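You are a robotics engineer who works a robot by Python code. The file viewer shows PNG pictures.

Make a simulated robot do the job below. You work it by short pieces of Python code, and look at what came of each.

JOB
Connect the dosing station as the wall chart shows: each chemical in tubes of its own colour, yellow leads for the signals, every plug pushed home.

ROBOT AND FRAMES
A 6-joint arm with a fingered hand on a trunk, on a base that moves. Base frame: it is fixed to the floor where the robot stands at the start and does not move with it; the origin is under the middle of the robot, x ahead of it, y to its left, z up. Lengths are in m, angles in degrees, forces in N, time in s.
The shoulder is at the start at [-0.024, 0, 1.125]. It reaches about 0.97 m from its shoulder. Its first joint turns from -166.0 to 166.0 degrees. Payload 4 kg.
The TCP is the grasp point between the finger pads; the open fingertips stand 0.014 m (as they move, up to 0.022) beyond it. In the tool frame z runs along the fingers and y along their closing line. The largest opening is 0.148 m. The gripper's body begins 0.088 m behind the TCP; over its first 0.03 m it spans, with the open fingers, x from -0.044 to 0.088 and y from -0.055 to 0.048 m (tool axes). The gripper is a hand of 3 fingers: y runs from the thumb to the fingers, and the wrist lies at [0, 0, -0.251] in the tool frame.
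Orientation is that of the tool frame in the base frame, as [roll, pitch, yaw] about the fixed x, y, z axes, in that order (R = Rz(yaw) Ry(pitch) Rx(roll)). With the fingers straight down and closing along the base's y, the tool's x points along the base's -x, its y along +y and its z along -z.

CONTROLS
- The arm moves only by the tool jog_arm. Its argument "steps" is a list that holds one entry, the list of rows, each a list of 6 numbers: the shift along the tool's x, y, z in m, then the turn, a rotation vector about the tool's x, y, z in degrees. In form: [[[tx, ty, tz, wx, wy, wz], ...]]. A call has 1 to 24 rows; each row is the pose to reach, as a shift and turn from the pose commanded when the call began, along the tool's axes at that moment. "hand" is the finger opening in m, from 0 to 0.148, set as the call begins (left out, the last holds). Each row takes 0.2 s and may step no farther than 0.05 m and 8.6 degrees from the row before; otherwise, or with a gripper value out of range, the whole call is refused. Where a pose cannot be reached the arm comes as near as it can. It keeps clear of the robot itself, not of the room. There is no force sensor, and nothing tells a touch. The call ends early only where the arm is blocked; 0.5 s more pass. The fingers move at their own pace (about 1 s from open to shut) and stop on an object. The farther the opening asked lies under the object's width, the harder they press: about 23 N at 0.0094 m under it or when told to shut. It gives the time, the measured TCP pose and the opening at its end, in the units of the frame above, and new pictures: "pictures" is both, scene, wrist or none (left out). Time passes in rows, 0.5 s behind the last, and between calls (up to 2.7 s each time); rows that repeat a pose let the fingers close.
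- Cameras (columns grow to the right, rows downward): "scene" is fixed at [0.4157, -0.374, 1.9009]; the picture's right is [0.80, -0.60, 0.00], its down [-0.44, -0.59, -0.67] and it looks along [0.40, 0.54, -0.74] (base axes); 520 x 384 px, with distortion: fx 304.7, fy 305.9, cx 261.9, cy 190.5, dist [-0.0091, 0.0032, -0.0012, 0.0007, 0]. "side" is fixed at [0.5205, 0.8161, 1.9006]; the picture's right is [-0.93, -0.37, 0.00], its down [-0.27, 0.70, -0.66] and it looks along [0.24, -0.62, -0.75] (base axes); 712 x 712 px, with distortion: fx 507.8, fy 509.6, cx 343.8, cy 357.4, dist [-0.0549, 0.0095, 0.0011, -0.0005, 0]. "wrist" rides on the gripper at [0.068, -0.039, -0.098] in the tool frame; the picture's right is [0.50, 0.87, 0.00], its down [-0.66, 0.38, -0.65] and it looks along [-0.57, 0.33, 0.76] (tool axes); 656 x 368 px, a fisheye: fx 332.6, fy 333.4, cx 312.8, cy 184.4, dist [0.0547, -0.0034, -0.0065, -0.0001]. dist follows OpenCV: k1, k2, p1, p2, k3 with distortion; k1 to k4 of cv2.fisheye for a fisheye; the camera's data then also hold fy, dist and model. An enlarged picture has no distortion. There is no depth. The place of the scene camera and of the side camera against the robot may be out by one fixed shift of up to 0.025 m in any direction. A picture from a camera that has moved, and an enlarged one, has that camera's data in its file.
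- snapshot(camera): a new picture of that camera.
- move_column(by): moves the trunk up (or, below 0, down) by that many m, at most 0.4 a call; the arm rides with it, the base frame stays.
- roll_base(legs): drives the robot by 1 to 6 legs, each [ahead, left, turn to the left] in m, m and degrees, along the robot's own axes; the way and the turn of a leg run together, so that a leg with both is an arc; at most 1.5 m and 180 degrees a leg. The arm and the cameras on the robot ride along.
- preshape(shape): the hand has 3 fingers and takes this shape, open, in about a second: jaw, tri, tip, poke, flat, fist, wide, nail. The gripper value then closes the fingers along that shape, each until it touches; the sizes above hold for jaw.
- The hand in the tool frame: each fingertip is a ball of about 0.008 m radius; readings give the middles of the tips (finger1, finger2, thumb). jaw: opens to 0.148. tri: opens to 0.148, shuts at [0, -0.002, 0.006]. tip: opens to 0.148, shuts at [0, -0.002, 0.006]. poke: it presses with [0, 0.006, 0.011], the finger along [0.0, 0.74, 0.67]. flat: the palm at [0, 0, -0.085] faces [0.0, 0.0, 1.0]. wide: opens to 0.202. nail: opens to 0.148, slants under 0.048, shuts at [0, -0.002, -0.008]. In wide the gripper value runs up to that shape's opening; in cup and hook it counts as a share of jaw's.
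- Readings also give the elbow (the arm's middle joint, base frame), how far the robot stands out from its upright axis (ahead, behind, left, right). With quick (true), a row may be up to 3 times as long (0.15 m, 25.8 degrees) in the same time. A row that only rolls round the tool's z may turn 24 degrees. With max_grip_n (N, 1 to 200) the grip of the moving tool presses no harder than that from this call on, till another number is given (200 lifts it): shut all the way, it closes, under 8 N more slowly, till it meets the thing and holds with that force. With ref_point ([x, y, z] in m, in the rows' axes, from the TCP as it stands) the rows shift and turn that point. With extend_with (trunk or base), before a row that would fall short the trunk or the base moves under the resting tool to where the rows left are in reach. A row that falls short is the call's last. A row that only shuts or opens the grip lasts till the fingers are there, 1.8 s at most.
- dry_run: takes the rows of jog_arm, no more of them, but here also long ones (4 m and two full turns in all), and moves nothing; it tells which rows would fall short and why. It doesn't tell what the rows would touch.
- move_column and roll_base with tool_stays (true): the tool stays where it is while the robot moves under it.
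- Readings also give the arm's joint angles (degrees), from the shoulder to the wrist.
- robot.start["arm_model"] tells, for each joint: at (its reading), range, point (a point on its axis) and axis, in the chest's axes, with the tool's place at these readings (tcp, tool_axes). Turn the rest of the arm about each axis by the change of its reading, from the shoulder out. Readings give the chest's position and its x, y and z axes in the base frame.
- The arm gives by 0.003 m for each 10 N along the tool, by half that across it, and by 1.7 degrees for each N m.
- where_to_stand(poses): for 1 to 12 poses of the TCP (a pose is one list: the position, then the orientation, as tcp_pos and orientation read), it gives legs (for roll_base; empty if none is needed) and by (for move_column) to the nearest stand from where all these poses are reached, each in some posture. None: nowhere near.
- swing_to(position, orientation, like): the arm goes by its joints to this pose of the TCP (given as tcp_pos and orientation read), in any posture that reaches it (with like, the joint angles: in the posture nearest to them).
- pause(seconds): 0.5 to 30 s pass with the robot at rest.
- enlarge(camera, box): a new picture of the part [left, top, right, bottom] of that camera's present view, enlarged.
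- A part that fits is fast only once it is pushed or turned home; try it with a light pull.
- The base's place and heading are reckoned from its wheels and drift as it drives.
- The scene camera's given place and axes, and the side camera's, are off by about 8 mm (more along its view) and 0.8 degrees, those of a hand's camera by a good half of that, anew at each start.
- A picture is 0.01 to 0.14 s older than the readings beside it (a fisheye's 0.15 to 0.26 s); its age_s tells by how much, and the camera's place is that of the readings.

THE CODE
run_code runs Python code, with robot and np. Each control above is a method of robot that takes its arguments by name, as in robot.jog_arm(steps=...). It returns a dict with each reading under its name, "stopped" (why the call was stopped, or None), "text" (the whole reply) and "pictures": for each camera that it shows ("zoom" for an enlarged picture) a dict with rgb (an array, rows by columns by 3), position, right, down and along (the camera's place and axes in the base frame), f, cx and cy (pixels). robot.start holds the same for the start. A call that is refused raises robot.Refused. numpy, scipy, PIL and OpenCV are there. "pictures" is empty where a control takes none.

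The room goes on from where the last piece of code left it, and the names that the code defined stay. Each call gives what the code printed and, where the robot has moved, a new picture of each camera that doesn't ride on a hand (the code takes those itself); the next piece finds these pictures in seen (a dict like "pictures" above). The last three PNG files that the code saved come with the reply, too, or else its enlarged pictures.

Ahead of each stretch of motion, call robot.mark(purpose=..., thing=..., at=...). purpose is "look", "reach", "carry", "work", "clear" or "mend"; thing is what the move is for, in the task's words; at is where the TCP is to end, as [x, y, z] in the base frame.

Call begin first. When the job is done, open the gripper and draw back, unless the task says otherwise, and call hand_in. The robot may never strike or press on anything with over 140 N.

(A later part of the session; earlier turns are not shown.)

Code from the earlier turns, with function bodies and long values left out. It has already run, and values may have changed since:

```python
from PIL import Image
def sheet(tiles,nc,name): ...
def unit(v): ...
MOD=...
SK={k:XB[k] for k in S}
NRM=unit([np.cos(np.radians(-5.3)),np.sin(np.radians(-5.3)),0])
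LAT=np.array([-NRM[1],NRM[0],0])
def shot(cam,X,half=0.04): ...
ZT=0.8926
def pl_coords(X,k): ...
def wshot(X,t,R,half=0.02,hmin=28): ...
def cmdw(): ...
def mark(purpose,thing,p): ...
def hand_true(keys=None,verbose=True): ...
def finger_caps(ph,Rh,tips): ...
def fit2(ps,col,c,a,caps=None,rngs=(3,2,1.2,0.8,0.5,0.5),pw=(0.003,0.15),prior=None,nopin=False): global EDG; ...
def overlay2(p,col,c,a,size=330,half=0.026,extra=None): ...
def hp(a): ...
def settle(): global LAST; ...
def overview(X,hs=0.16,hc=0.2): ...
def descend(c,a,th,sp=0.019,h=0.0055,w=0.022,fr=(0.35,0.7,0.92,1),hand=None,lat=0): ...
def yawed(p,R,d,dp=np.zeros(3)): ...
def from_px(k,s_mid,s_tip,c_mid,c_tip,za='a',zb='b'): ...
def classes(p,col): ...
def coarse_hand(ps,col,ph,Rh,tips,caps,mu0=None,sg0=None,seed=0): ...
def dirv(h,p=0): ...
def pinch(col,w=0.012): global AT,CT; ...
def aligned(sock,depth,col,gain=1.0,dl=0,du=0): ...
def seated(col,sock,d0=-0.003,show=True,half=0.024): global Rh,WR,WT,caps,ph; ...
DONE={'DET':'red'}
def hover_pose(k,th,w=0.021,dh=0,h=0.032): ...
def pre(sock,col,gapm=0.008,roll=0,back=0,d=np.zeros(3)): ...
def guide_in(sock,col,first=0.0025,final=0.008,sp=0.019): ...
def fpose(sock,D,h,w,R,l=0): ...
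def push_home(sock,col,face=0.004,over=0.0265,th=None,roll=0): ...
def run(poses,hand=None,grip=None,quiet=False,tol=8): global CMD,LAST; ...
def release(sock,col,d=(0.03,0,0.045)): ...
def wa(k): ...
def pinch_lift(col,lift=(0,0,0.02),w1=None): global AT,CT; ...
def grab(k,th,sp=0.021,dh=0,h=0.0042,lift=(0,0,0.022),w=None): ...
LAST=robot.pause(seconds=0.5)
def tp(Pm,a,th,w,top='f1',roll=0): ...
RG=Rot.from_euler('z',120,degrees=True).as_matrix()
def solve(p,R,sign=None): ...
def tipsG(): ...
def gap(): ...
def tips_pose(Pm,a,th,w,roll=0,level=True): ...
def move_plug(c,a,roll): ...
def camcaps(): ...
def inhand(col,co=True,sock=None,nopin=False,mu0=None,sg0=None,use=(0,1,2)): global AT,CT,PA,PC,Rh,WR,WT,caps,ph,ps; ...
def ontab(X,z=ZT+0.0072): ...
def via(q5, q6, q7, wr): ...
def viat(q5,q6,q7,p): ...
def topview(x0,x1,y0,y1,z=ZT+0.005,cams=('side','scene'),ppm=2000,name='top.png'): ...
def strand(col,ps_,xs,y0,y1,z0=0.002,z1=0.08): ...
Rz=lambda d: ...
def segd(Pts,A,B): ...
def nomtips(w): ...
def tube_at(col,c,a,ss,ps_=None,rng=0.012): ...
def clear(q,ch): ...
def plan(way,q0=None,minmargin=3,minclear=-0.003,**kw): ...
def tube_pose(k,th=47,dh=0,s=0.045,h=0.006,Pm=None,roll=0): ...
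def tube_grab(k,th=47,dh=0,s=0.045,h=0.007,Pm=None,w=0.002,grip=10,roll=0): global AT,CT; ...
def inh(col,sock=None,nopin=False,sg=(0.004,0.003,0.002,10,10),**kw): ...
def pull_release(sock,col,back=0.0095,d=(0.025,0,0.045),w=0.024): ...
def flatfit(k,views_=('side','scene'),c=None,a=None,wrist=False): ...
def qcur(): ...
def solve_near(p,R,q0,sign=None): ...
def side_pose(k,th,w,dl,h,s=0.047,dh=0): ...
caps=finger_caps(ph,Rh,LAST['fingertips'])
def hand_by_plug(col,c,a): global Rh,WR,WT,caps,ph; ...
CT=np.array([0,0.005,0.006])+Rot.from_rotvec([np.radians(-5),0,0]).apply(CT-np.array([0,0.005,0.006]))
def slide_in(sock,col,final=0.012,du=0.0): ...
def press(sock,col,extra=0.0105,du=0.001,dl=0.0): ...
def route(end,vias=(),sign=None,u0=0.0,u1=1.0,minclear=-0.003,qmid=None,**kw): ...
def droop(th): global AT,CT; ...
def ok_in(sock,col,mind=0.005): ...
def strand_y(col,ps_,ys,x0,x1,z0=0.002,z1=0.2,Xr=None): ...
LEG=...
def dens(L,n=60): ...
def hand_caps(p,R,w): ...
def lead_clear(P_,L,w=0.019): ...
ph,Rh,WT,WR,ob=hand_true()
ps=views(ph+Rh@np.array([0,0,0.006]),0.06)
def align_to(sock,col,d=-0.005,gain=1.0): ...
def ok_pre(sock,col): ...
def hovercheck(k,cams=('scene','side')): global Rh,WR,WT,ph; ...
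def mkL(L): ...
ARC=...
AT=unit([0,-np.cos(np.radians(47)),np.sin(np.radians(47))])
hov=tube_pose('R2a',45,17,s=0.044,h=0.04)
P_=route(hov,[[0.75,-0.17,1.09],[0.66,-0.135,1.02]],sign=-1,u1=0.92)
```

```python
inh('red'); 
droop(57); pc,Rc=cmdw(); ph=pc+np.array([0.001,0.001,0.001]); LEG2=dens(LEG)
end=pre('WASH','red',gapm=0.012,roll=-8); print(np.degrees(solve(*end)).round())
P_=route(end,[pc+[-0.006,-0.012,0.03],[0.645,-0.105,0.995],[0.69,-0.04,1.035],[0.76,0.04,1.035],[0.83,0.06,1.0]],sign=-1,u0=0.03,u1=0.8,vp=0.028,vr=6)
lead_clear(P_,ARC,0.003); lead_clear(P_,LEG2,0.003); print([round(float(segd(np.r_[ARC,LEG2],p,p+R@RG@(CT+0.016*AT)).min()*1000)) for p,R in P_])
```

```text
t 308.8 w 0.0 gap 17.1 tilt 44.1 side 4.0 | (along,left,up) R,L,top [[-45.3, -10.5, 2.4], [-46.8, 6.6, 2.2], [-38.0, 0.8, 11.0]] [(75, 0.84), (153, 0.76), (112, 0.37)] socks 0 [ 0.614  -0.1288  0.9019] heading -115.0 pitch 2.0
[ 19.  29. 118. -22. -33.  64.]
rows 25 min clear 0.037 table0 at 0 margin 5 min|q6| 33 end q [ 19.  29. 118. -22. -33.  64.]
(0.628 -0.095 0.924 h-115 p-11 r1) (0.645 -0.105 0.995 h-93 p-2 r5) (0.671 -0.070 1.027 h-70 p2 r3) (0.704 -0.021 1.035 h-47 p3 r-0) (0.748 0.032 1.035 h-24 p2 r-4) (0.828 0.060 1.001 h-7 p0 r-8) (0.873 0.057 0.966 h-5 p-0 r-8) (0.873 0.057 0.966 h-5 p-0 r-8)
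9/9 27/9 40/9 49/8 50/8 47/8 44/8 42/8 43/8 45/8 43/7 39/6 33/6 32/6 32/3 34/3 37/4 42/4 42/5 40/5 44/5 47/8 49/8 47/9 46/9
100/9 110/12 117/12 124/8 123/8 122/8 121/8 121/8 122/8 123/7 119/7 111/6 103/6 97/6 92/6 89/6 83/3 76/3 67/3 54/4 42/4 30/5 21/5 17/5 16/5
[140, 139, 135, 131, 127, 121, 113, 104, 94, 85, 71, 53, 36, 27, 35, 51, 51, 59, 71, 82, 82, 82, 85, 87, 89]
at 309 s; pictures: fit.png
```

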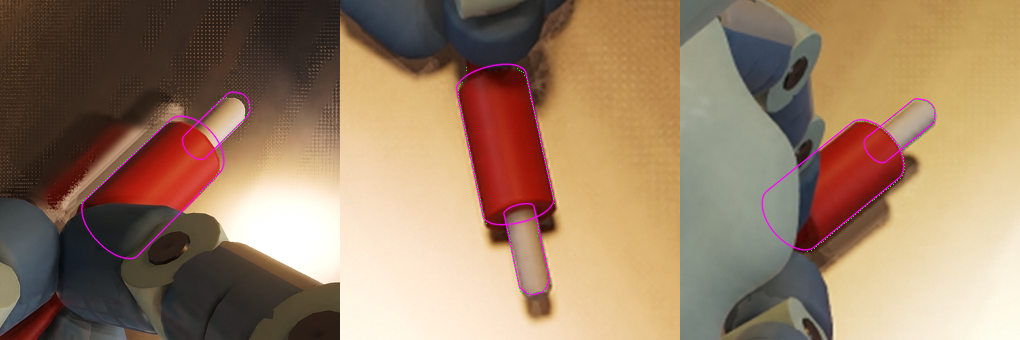

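```python
mark('carry','first plug of the second red tube, to WASH',end[0]); run(P_)
```

```text
t 312.2 err [0.1 3.  1.1] [-0.5 -0.3 -0. ] w 0.0 tips [[5.3, 3.4, 7.1], [-8.6, 7.4, 7.7], [-0.1, -6.7, 8.3]] q [ 17.   9. 142.  33. -41.  48.]
t 315.0 err [1.2 1.3 0.9] [-0.1 -0.2  0. ] w 0.0 tips [[4.8, 3.2, 6.4], [-9.3, 5.9, 8.0], [-0.6, -8.4, 8.5]] q [ 19.  29. 118. -22. -33.  64.]
at 315 s; pictures: scene, side
```

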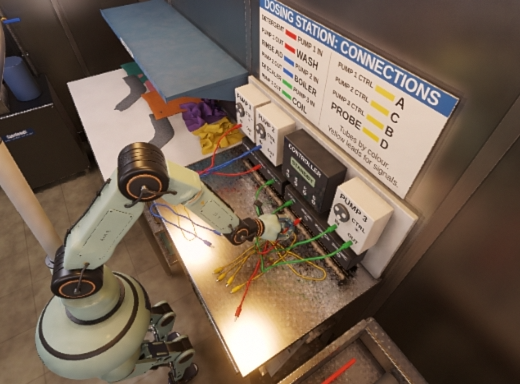

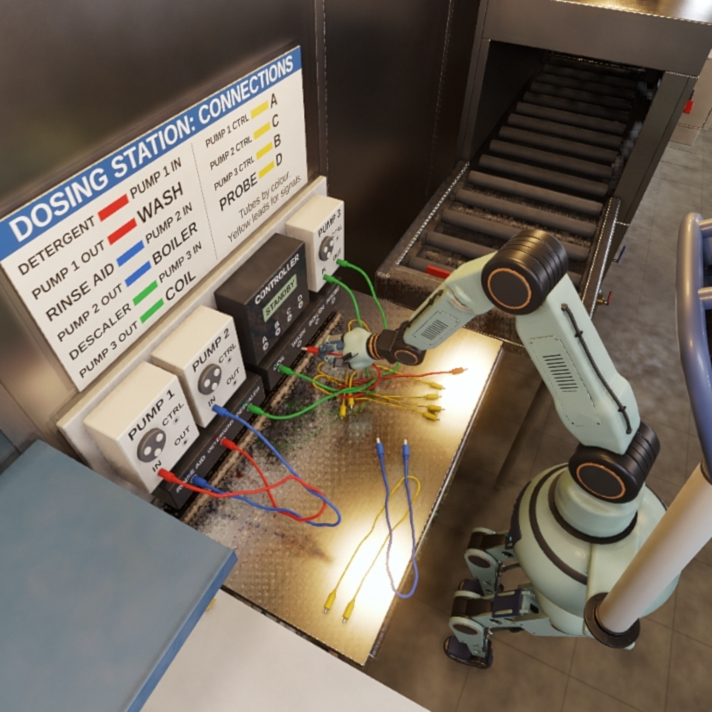

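```python
inh('red',sock='WASH'); overview(np.array([0.76,0.03,0.94]),0.26,0.24)
```

```text
t 315.0 w 0.0 gap 16.7 tilt 58.0 side -9.6 | (along,left,up) R,L,top [[-48.9, -6.4, 1.4], [-45.5, 10.0, 1.5], [-43.0, 2.1, 11.5]] [(66, 0.64), (126, 0.77), (167, 0.8)] socks 4 [0.9256 0.0583 0.9571] heading 8.1 pitch -2.6
  tip (depth,left,up) [-11.61  10.36  -1.34] face [-27.08   6.67  -0.61] yaw 13.4 pitch -2.6 hand-cmd [ 1.6 -0.2  2.5]
at 315 s; pictures: fit.png, v.png
```

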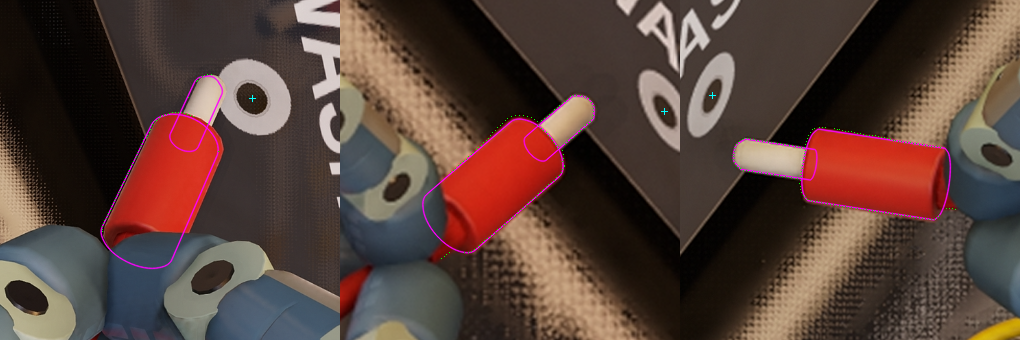

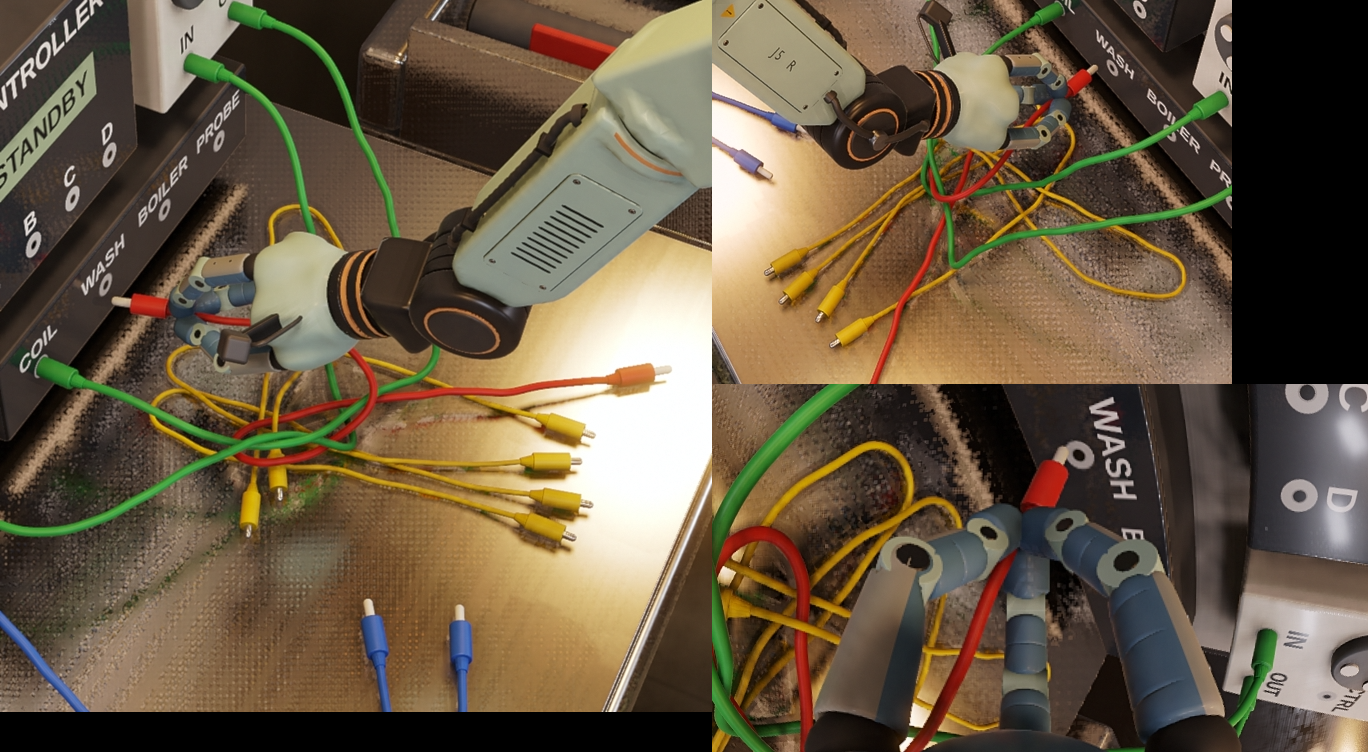

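```python
align_to('WASH','red')
```

```text
[ 12.  30. 119.  10. -36.  48.] (np.float64(0.06642181481756931), 'panel0')
t 316.5 err [0.3 0.7 0.8] [-0.4 -0.2 -0.1] w 0.0 tips [[4.9, 2.3, 6.2], [-9.3, 5.9, 8.0], [-0.6, -8.4, 8.5]] q [ 11.  30. 119.  11. -36.  47.]
at 317 s; pictures: scene, side
```

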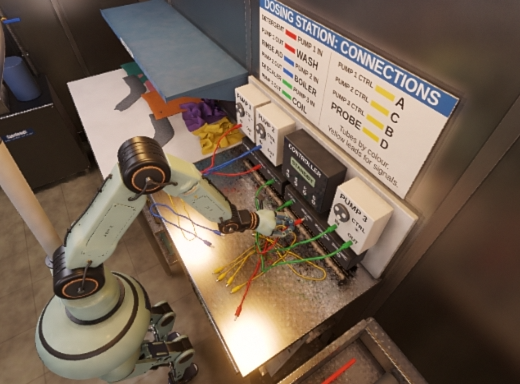

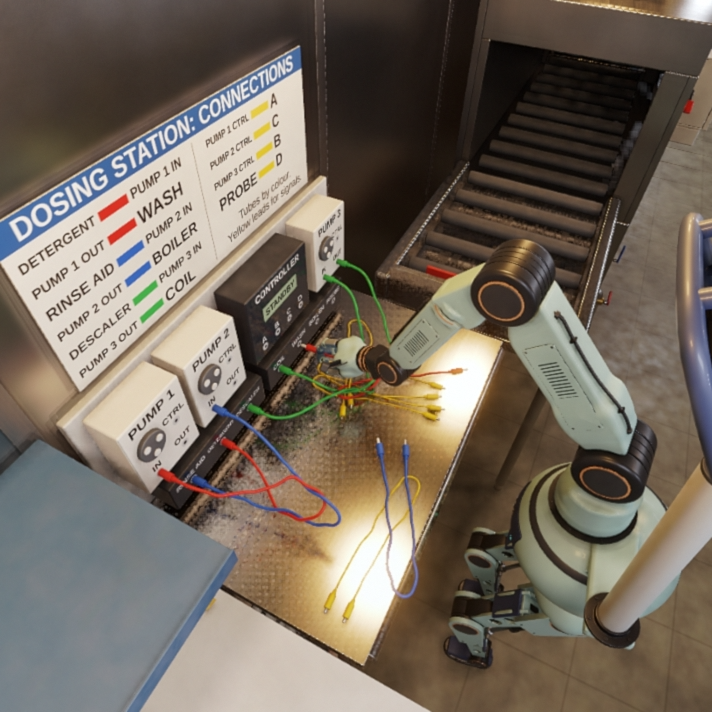

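```python
inh('red',sock='WASH',sg=(0.002,0.002,0.002,5,5))
if ok_pre('WASH','red'): slide_in('WASH','red')
```

```text
t 316.5 w 0.0 gap 16.7 tilt 57.4 side -10.9 | (along,left,up) R,L,top [[-48.6, -6.1, 0.3], [-44.9, 10.2, 0.4], [-42.6, 3.1, 10.1]] [(139, 0.68), (143, 0.75), (145, 0.84)] socks 3 [0.9303 0.0523 0.9575] heading -3.9 pitch 0.4
  tip (depth,left,up) [-5.95  1.57 -0.07] face [-21.86   1.19  -0.18] yaw 1.4 pitch 0.4 hand-cmd [1.  0.1 0.8]
t 318.0 err [-0.9  1.6  1.7] [ 0.  -0.4  0. ] w 0.0 tips [[4.9, 2.3, 6.2], [-9.3, 5.9, 8.0], [0.4, -6.8, 7.9]] q [ 10.  31. 116.  15. -33.  45.]
at 318 s; pictures: scene, side, fit.png
```

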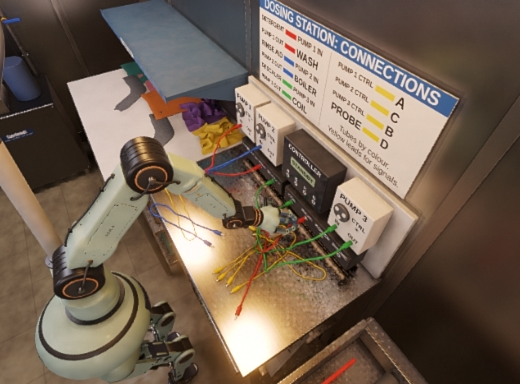

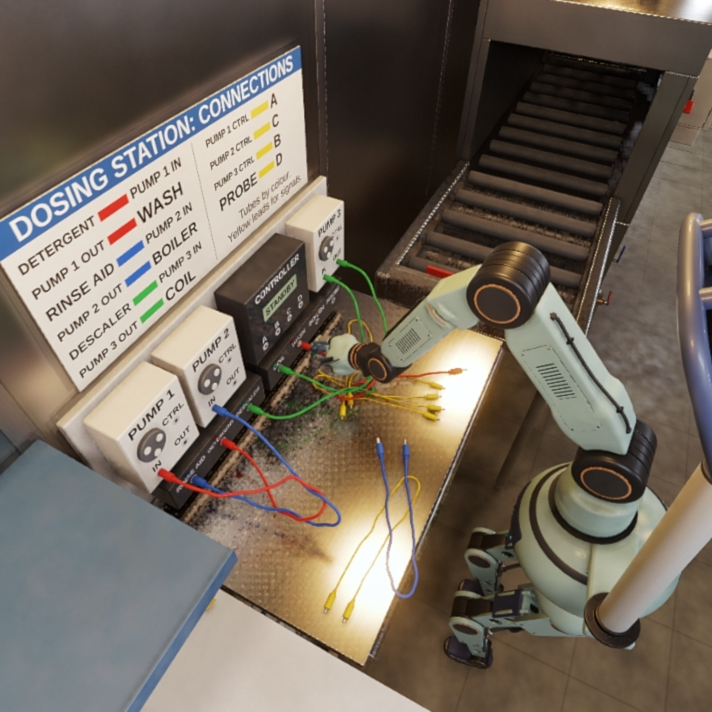

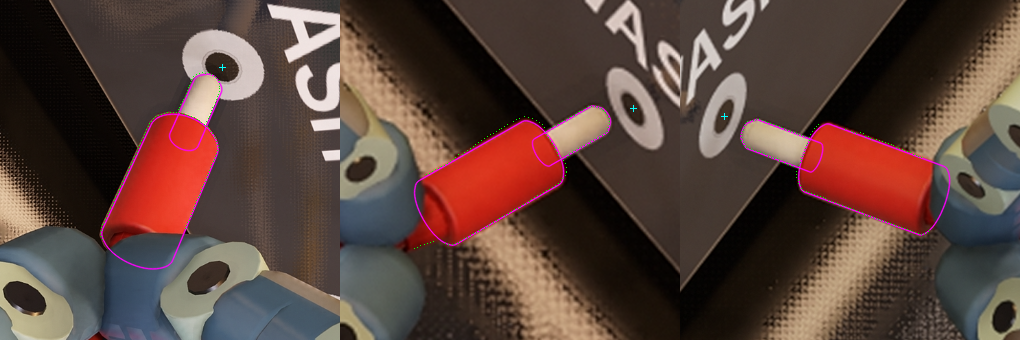

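```python
inh('red',sock='WASH',nopin=True,sg=(0.003,0.002,0.002,5,5))
if ok_in('WASH','red'): press('WASH','red',du=0.0004)
```

```text
t 318.0 w 0.0 gap 16.0 tilt 57.7 side -10.4 | (along,left,up) R,L,top [[-51.8, -5.8, 0.8], [-47.9, 9.6, 2.6], [-45.9, 3.5, 10.7]] [(86, 0.63), (94, 0.45), (55, 0.44)] socks 1 [0.9497 0.0501 0.9575] heading -5.7 pitch -0.1
  tip (depth,left,up) [13.58  0.63 -0.23] face [-2.34  0.74 -0.2 ] yaw -0.4 pitch -0.1 hand-cmd [-0.6  1.5  1.1]
t 319.6 err [-4.   2.6  0.4] [ 0.1 -0.1  0. ] w 0.0 tips [[3.7, 2.5, 5.9], [-9.3, 5.9, 8.0], [0.4, -6.8, 7.9]] q [ 10.  32. 113.  16. -32.  44.]
at 320 s; pictures: scene, side, fit.png
```

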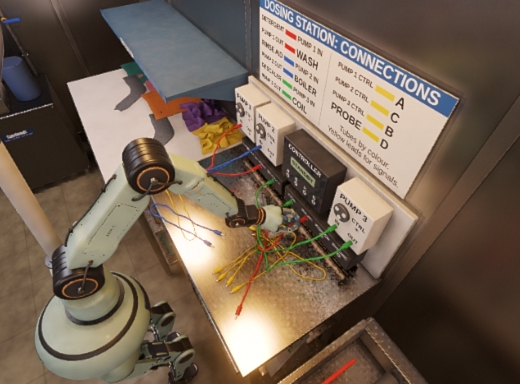

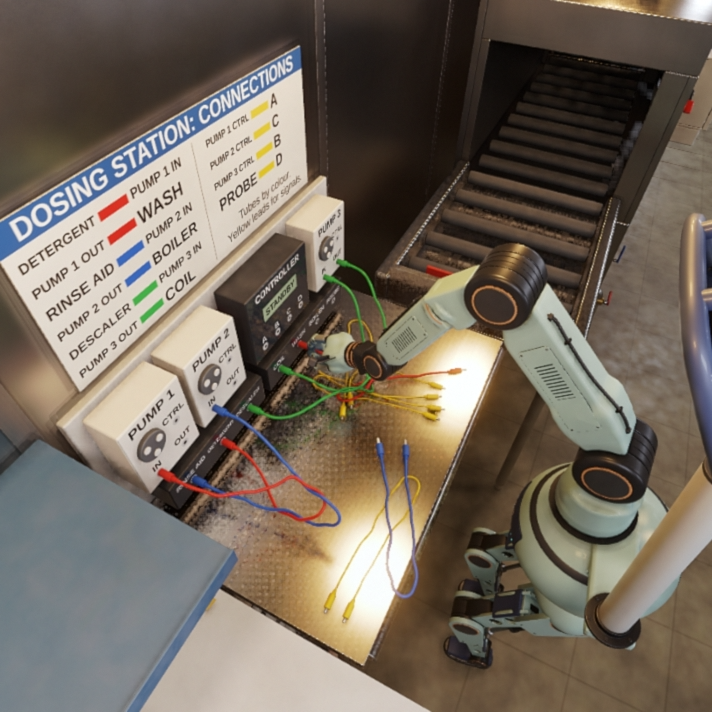

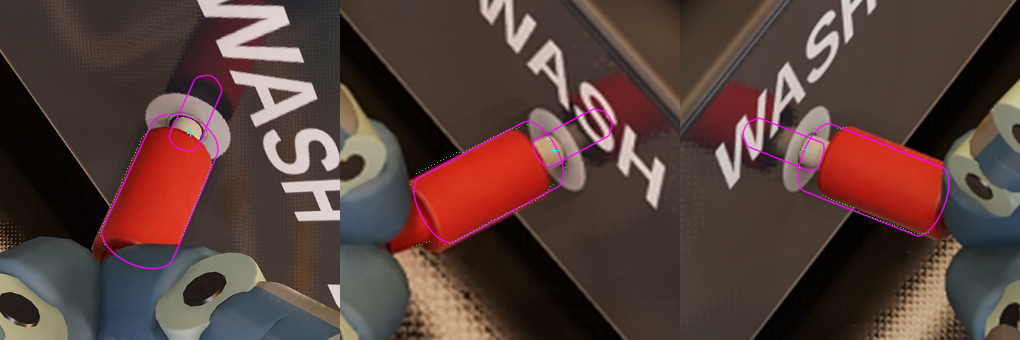

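```python
inh('red',sock='WASH',nopin=True,sg=(0.005,0.003,0.002,5,5))
```

```text
t 319.6 w 0.0 gap 16.0 tilt 58.1 side -12.2 | (along,left,up) R,L,top [[-45.9, -4.9, 0.5], [-41.6, 10.4, 2.3], [-40.7, 3.7, 9.8]] [(88, 0.6), (95, 0.67), (41, 0.59)] socks 1 [0.9529 0.05   0.9567] heading -4.0 pitch -1.0
  tip (depth,left,up) [16.77  1.28 -1.29] face [ 0.86  0.92 -1.  ] yaw 1.3 pitch -1.0 hand-cmd [-4.2  2.2  0.1]
at 320 s; pictures: fit.png
```

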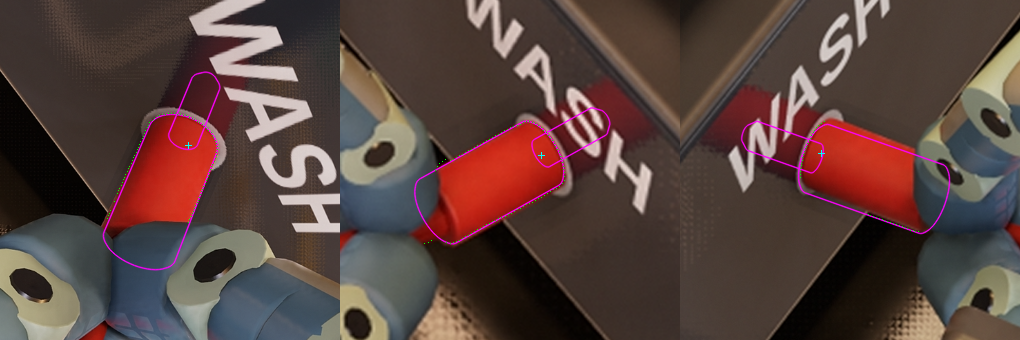

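```python
def insock(col,sock,ds=(-9,-7,-5,-3,-1,0.4)):
    global ph,Rh,WT,WR,caps,PC,PA,CT,AT,ps
    ph,Rh,WT,WR,ob=hand_true(verbose=False); m=MOD['sig' if col=='yellow' else 'tube']; X=SK[sock]-0.014*NRM
    ps=[shot('scene',X,0.035),shot('side',X,0.035)]; pw=wshot(X,WT,WR,half=0.036); caps=finger_caps(ph,Rh,LAST['fingertips'])+camcaps(); best=None
    pu=ps+([pw] if len(ob)>=4 and pw is not None else [])
    for d in ds:
        c,a,info=fit2(pu,col,SK[sock]+d/1000*NRM,NRM,caps,nopin=True,rngs=(2,1.5,1.0,0.7,0.5)); sc=sum(n*q for n,q in info)
        if best is None or sc>best[0]: best=(sc,c,a,info)
    sc,PC,PA,info=best; Rg=Rh@RG; CT=Rg.T@(PC-ph); AT=Rg.T@PA; pc,Rc=cmdw(); TG=tipsG()
    print(sock,'face',(pl_coords(PC,sock)*1000).round(2),'yaw %.1f pitch %.1f'%(np.degrees(np.arcsin(PA@LAT)),np.degrees(np.arcsin(PA[2]))),info,'pinch behind face %.1f gap %.1f'%((CT-(TG[0]+TG[1])/2)@AT*1000,gap()),'hand-cmd',(np.array([(ph-pc)@NRM,(ph-pc)@LAT,(ph-pc)[2]])*1000).round(1))
    sheet([overlay2(p,col,PC,PA,size=340,half=0.03,extra=[SK[sock]]) for p in ([pw] if pw is not None else [])+ps],3,'fit.png')
insock('red','WASH')
```

```text
WASH face [0.4  0.03 0.1 ] yaw 0.0 pitch -0.6 [(96, 0.6), (95, 1.0)] pinch behind face 43.3 gap 16.0 hand-cmd [-4.2  2.2  0.1]
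at 320 s; pictures: fit.png
```

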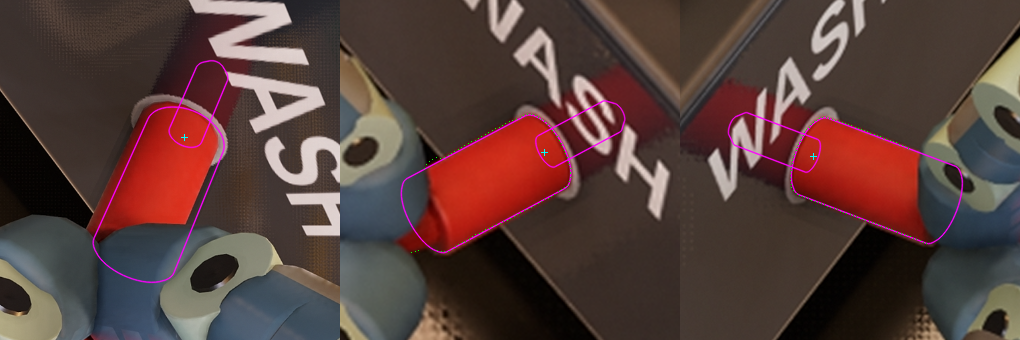

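```python
pull_release('WASH','red',back=0.0075,d=(0.035,0.005,0.055),w=0.022)
```

```text
t 320.7 err [1.6 2.  0.7] [-0.1 -0.3  0. ] w 0.0 tips [[3.7, 2.5, 5.9], [-9.3, 5.9, 8.0], [0.4, -6.8, 7.9]] q [ 10.  31. 114.  15. -33.  44.]
t 322.8 err [-0.4  2.3  0.4] [ 0.  -0.5  0.1] w 0.0235 tips [[17.4, 9.2, 5.0], [-16.3, 9.0, 6.1], [-0.1, -19.1, 6.4]] q [ 10.  21. 121.  17. -29.  42.]
at 323 s; pictures: scene, side
```

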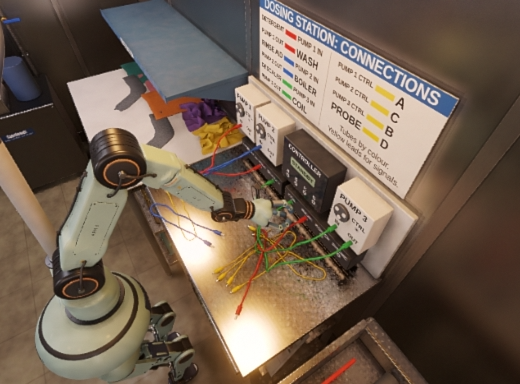

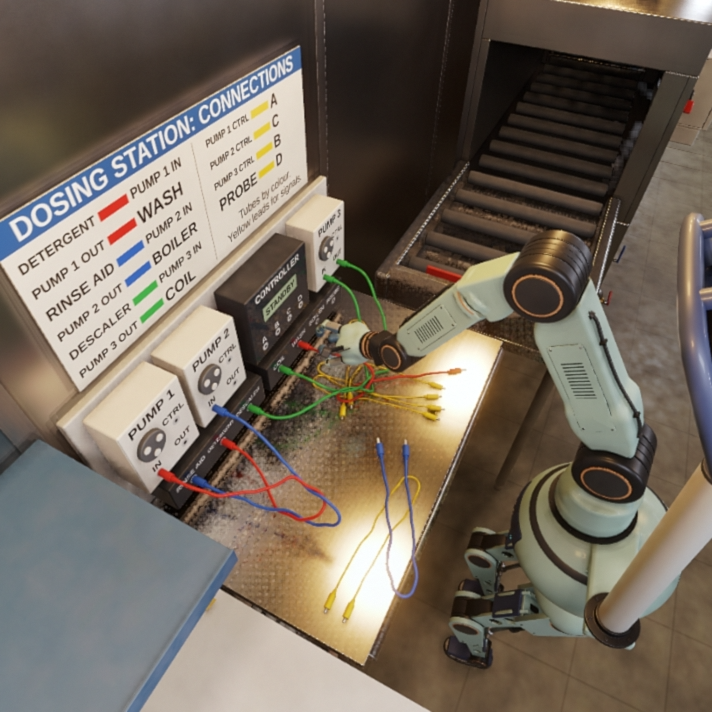

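```python
seated('red','WASH',0); DONE['WASH']='R2a'; overview(np.array([0.73,0.03,0.93]),0.17,0.17)
```

```text
WASH face [0.34 0.15 0.35] yaw 0.2 pitch 0.1 [(134, 0.64), (114, 0.51), (125, 0.9)]
at 323 s; pictures: seat.png, v.png
```

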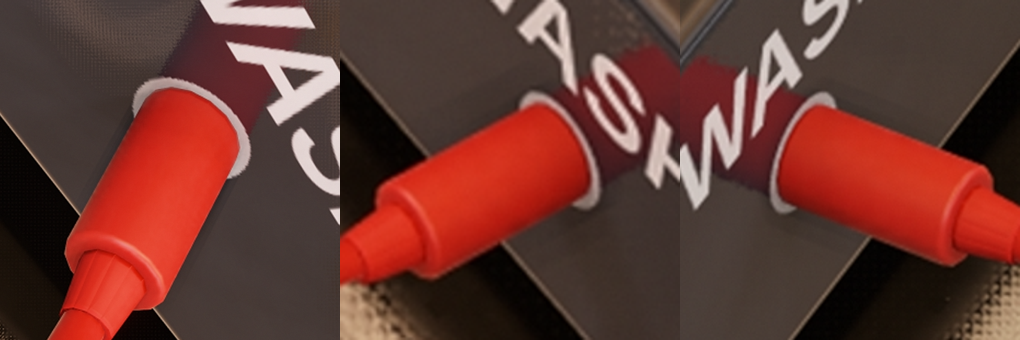

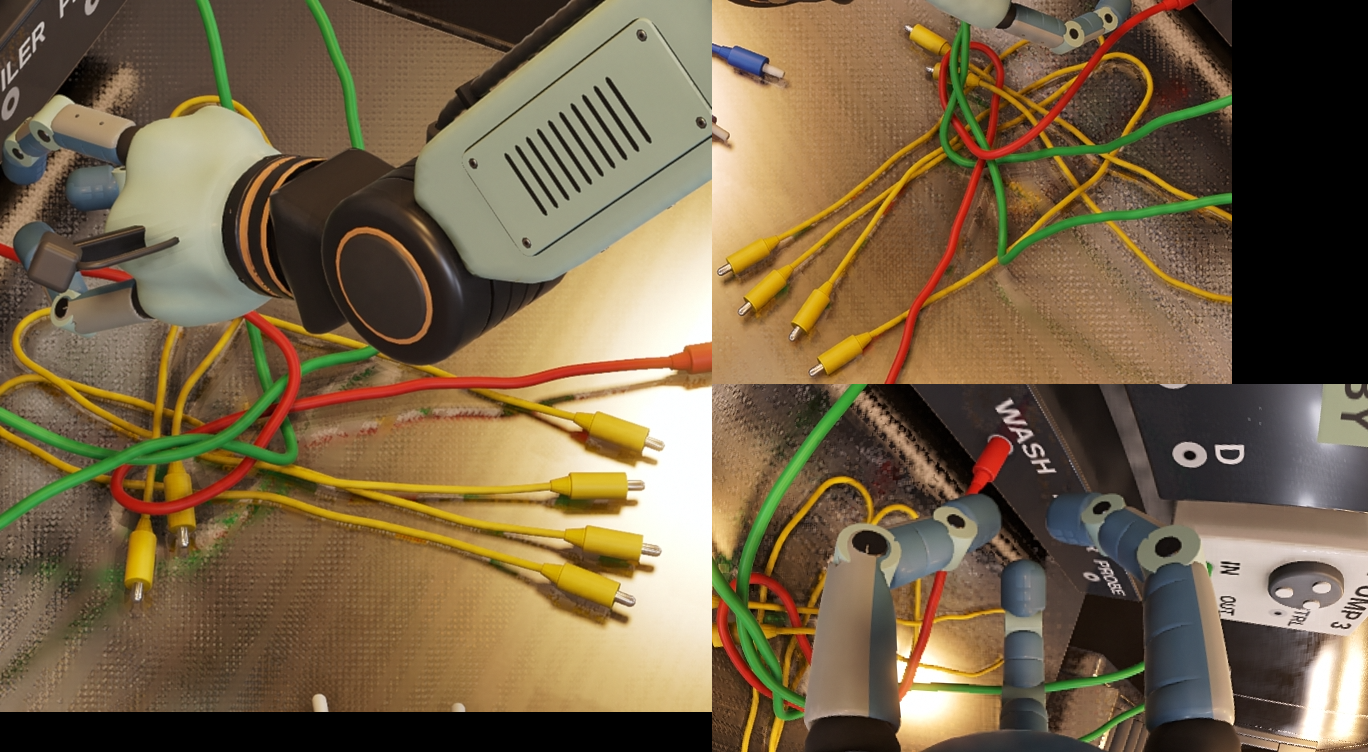

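```python
X=np.array([0.775,0.095,ZT+0.025]); p1=shot('scene',X,0.065); p2=shot('side',X,0.07); pw=wshot(X,WT,WR,half=0.07)
im=Image.new('RGB',(1500,712)); im.paste(Image.fromarray(p1['rgb']).resize((788,582),Image.BICUBIC),(0,0)); im.paste(Image.fromarray(p2['rgb']),(788,0)); im.save('v.png')
if pw is not None: Image.fromarray(pw['rgb']).save('fit.png')
```

```text
at 323 s; pictures: v.png, fit.png
```

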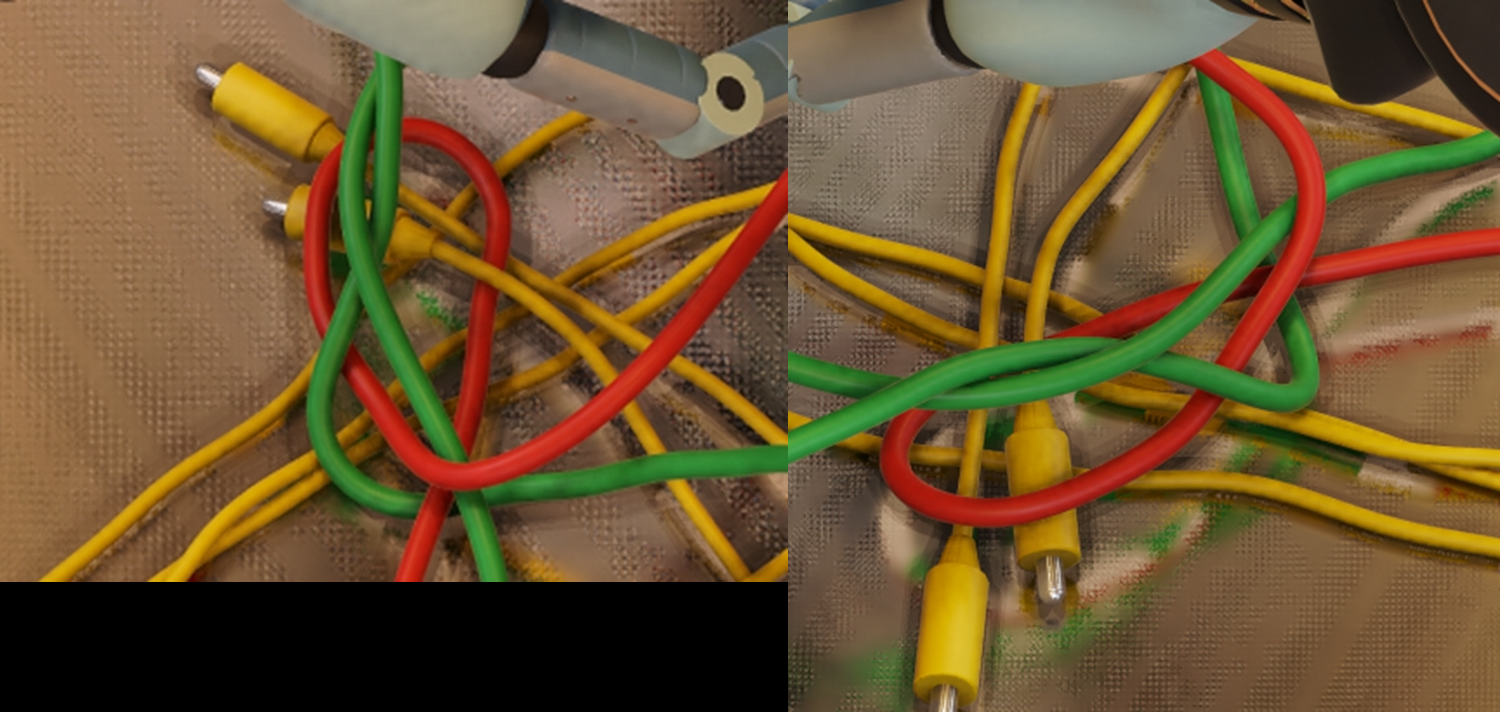

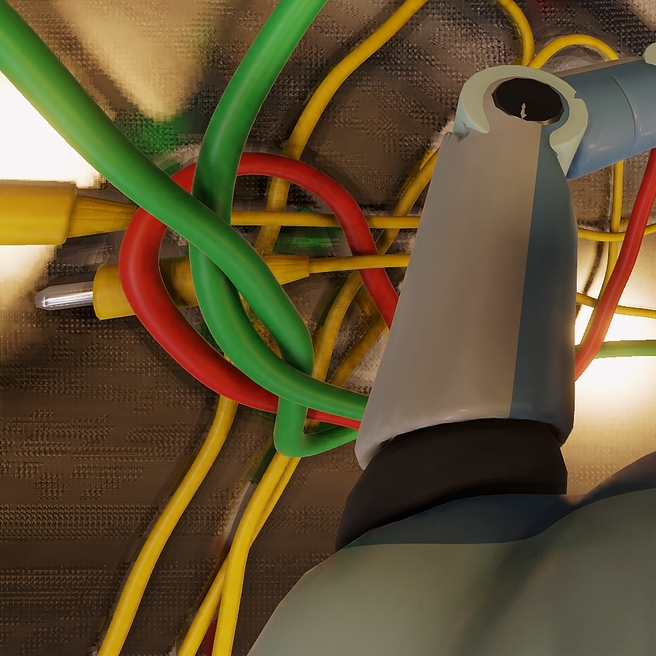

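```python
tl=flatfit('R2b'); sheet(tl,2,'fit.png')
ARC=mkL([(0.897,-0.152,180),(0.86,-0.14,170),(0.83,-0.12,150),(0.80,-0.09,120),(0.77,-0.06,90),(0.735,-0.035,60),(0.705,-0.015,45),(0.72,0.02,48),(0.74,0.05,52),(0.76,0.09,52)])
AT=unit([0,-np.cos(np.radians(47)),np.sin(np.radians(47))])
hov=tube_pose('R2b',45,19,s=0.044,h=0.04); pc,Rc=cmdw(); print(pc,np.degrees(solve(*hov,sign=1)).round())
P_=route(hov,[[0.78,0.03,1.06],[0.66,-0.03,1.03]],sign=1,u1=0.92,vq=12,vr=8); lead_clear(P_+[tube_pose('R2b',45,19,s=0.044,h=0.008)],ARC)
```

```text
R2b [ 0.5599 -0.0681  0.9   ] heading -147.4 pitch 0.2 [(192, 0.94), (181, 0.94)]
[0.8678 0.0663 1.0207] [  15.   30.  111.  -46.   61. -154.]
rows 37 min clear 0.053 table0 at 36 margin 18 min|q6| 1 end q [  15.   30.  111.  -46.   61. -154.]
(0.857 0.062 1.029 h-11 p10 r-12) (0.795 0.037 1.058 h17 p-14 r-41) (0.750 0.015 1.058 h41 p-47 r-35) (0.707 -0.009 1.048 h114 p-74 r-4) (0.668 -0.027 1.034 h-164 p-50 r23) (0.633 -0.038 1.006 h-140 p-18 r21) (0.597 -0.044 0.940 h-128 p-2 r0) (0.597 -0.044 0.940 h-128 p-2 r0)
84/8 78/8 76/8 77/8 80/8 82/7 84/7 85/7 86/7 87/6 84/6 81/6 79/6 78/6 78/6 78/6 79/6 79/3 78/3 76/3 75/3 75/3 74/3 73/3 72/3 71/3 71/3 71/3 72/3 73/3 76/3 73/7 65/8 53/8 43/8 37/8 36/8 26/8
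at 323 s; pictures: fit.png
```

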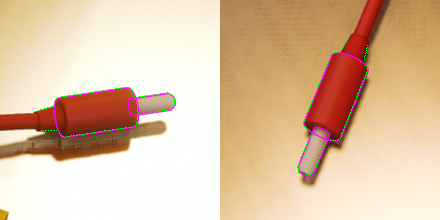

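```python
mark('reach','second red tube just behind its second plug',hov[0]); run(P_,hand=0.019)
```

```text
t 326.9 err [0.2 1.6 0.8] [-0.2 -0.2  0.1] w 0.0179 tips [[15.1, 8.9, 6.2], [-15.0, 8.2, 5.8], [-0.1, -17.1, 6.3]] q [ 22.   6. 120. -20.  24. -72.]
t 331.0 err [ 2.3  2.2 -2. ] [-0.1 -0.1  0.1] w 0.0179 tips [[15.1, 8.9, 6.2], [-15.0, 8.2, 5.8], [-0.1, -17.1, 6.3]] q [  15.   30.  111.  -46.   61. -154.]
at 331 s; pictures: scene, side
```

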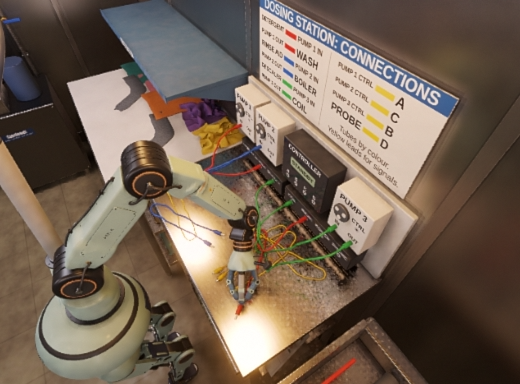

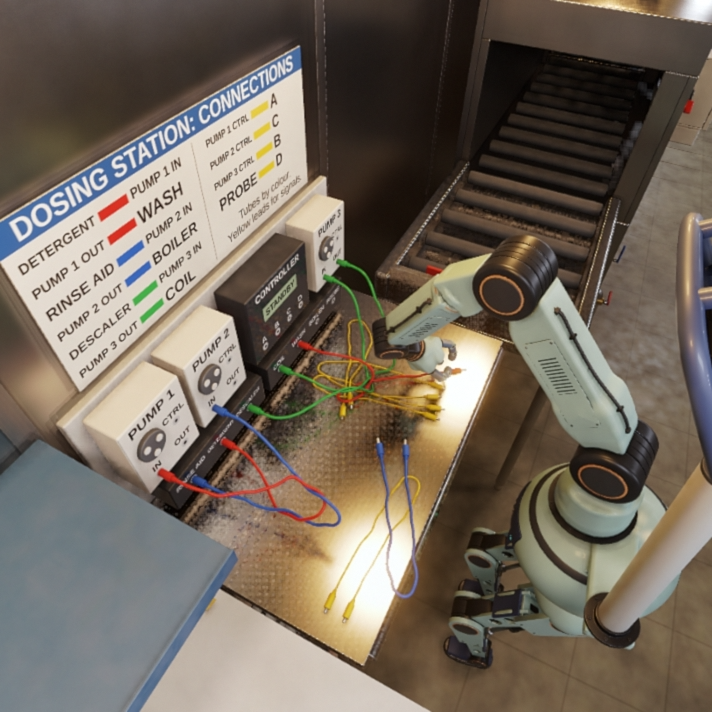

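```python
hovercheck('R2b')
```

```text
socks 0 true-cmd [ 2.4  2.2 -2. ]
f1 over table 53.8 along -31.5 lat 4.7 up 46.5 dist 46.8
f2 over table 35.4 along -44.7 lat -15.2 up 28.1 dist 31.9
th over table 35.2 along -53.8 lat 12.8 up 28.0 dist 30.8
at 331 s; pictures: fit.png
```

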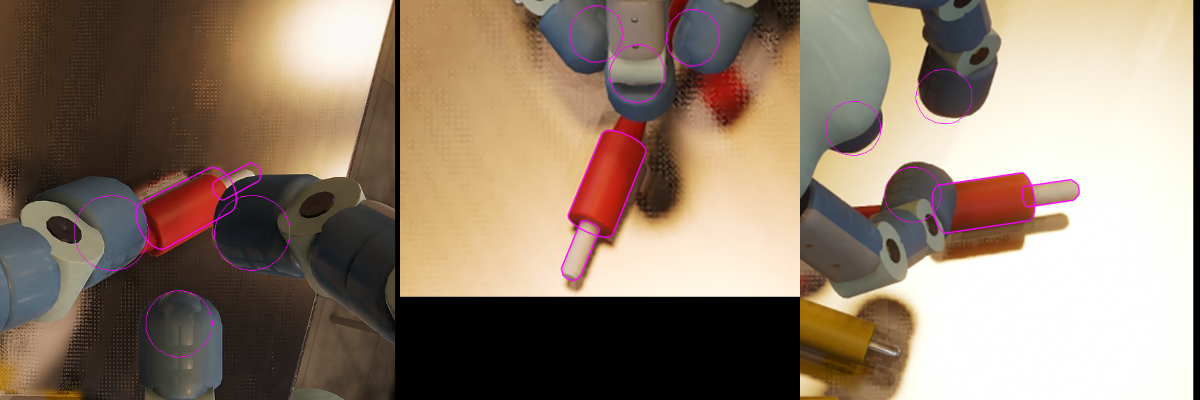

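```python
ph=cmdw()[0]+np.array([0.0005,0.0005,-0.0005]); tube_grab('R2b',46,17,s=0.043,w=0.0)
```

```text
t 332.2 err [ 3.9 -0.5  3.2] [-0.2 -0.2  0.3] w 0.0184 tips [[15.1, 8.9, 6.2], [-13.0, 10.4, 5.1], [-0.5, -15.9, 5.2]] q [  15.   35.  109.  -46.   61. -150.]
t 333.5 err [3.5 1.4 1.1] [-0.3 -0.2  0.3] w 0.001 tips [[4.9, 3.1, 4.1], [-8.5, 7.1, 7.1], [0.7, -9.3, 6.3]] q [  15.   35.  109.  -46.   61. -150.]
at 334 s; pictures: scene, side
```

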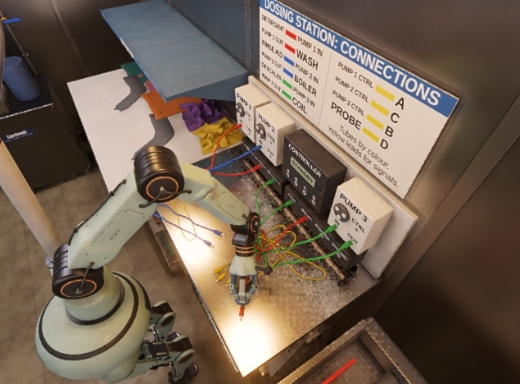

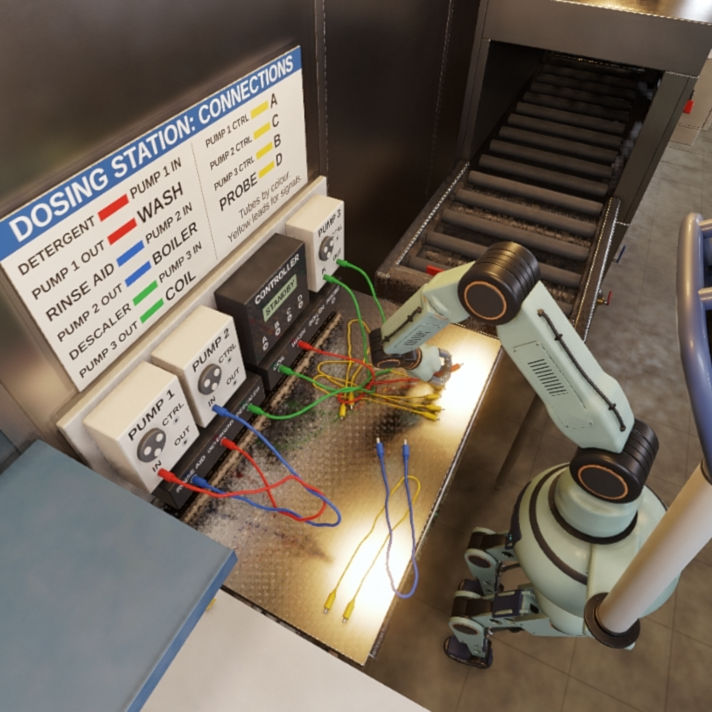

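```python
inh('red'); droop(56); pc,Rc=cmdw(); ph=pc+np.array([0.001,0.001,0.0])
def pinch_at(P,hd,pitch=0,roll=0):
    a=dirv(hd,pitch); TG=tipsG(); Pm=(TG[0]+TG[1])/2; s=(CT-Pm)@AT; return move_plug(np.array(P)+s*a,a,roll)
Wp=[pinch_at([0.578,-0.058,0.935],-140,-5),pinch_at([0.53,-0.04,0.99],-165,0),pinch_at([0.50,0.04,1.04],170,0),pinch_at([0.51,0.14,1.07],145,0)]
Qw=[solve(*w,sign=1) for w in Wp]; print(np.degrees(Qw).round()); P_=plan(Qw,vp=0.026,vr=6)
```

```text
t 333.5 w 0.001 gap 18.8 tilt 42.8 side -0.3 | (along,left,up) R,L,top [[-46.1, -9.9, 2.8], [-46.7, 8.9, 3.2], [-41.0, 0.2, 11.5]] [(94, 0.95), (169, 0.86), (141, 0.99)] socks 0 [ 0.568  -0.0806  0.9011] heading -129.9 pitch 3.2
[[  18.   35.  105.  -42.   71. -151.]
 [  24.   33.  100.  -29.   89. -146.]
 [  26.   26.  103.  -12.   98. -134.]
 [  26.   20.  108.    9.  101. -116.]]
rows 17 min clear 0.029 table0 at 0 margin 14 min|q6| 63 end q [  26.   20.  108.    9.  101. -116.]
at 334 s; pictures: fit.png
```

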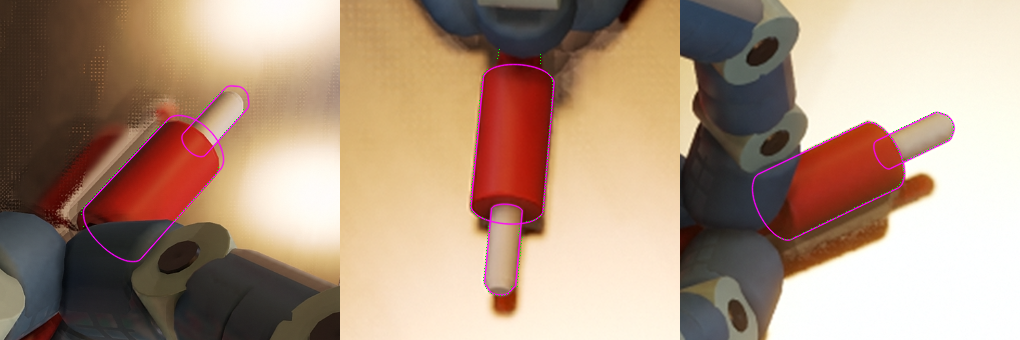

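```python
mark('carry','second plug of the second red tube, to PUMP 1 OUT',Wp[-1][0]); run(P_)
```

```text
t 338.0 err [ 1.1  1.  -0.6] [-0.3 -0.4  0.2] w 0.0007 tips [[3.8, 2.2, 3.8], [-8.5, 7.1, 7.1], [0.7, -9.3, 6.3]] q [  26.   20.  108.   10.  101. -116.]
at 338 s; pictures: scene, side
```

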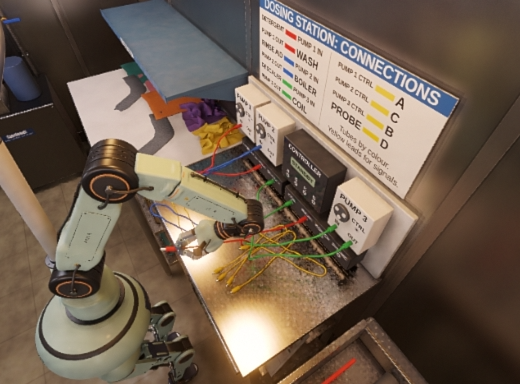

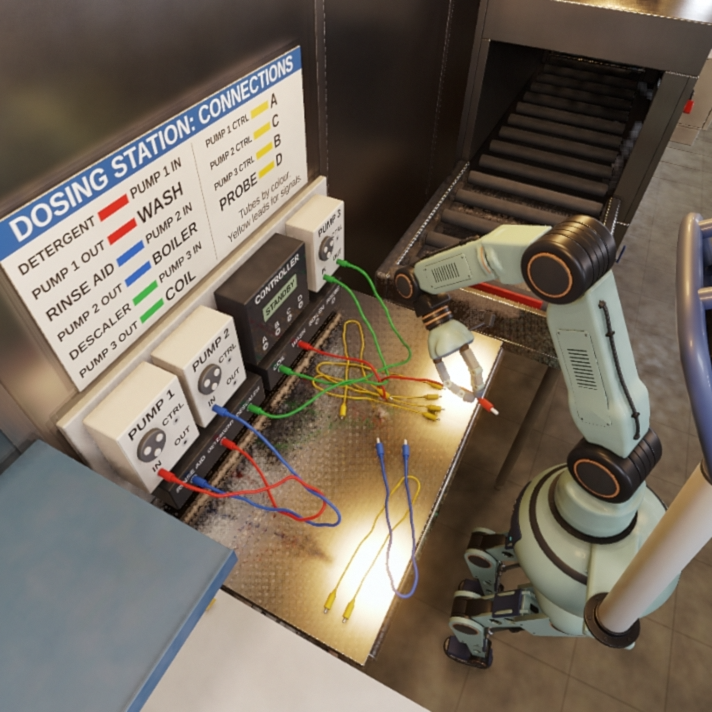

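```python
inh('red'); overview(np.array([0.72,0.08,0.96]),0.26,0.26)
```

```text
t 338.0 w 0.0007 gap 18.8 tilt 50.0 side -2.4 | (along,left,up) R,L,top [[-43.9, -10.1, 1.2], [-43.9, 8.7, 1.5], [-40.7, 0.2, 9.6]] [(24, 0.62), (177, 0.54), (171, 0.68)] socks 0 [0.4732 0.1635 1.0753] heading 147.3 pitch 5.5
at 338 s; pictures: fit.png, v.png
```

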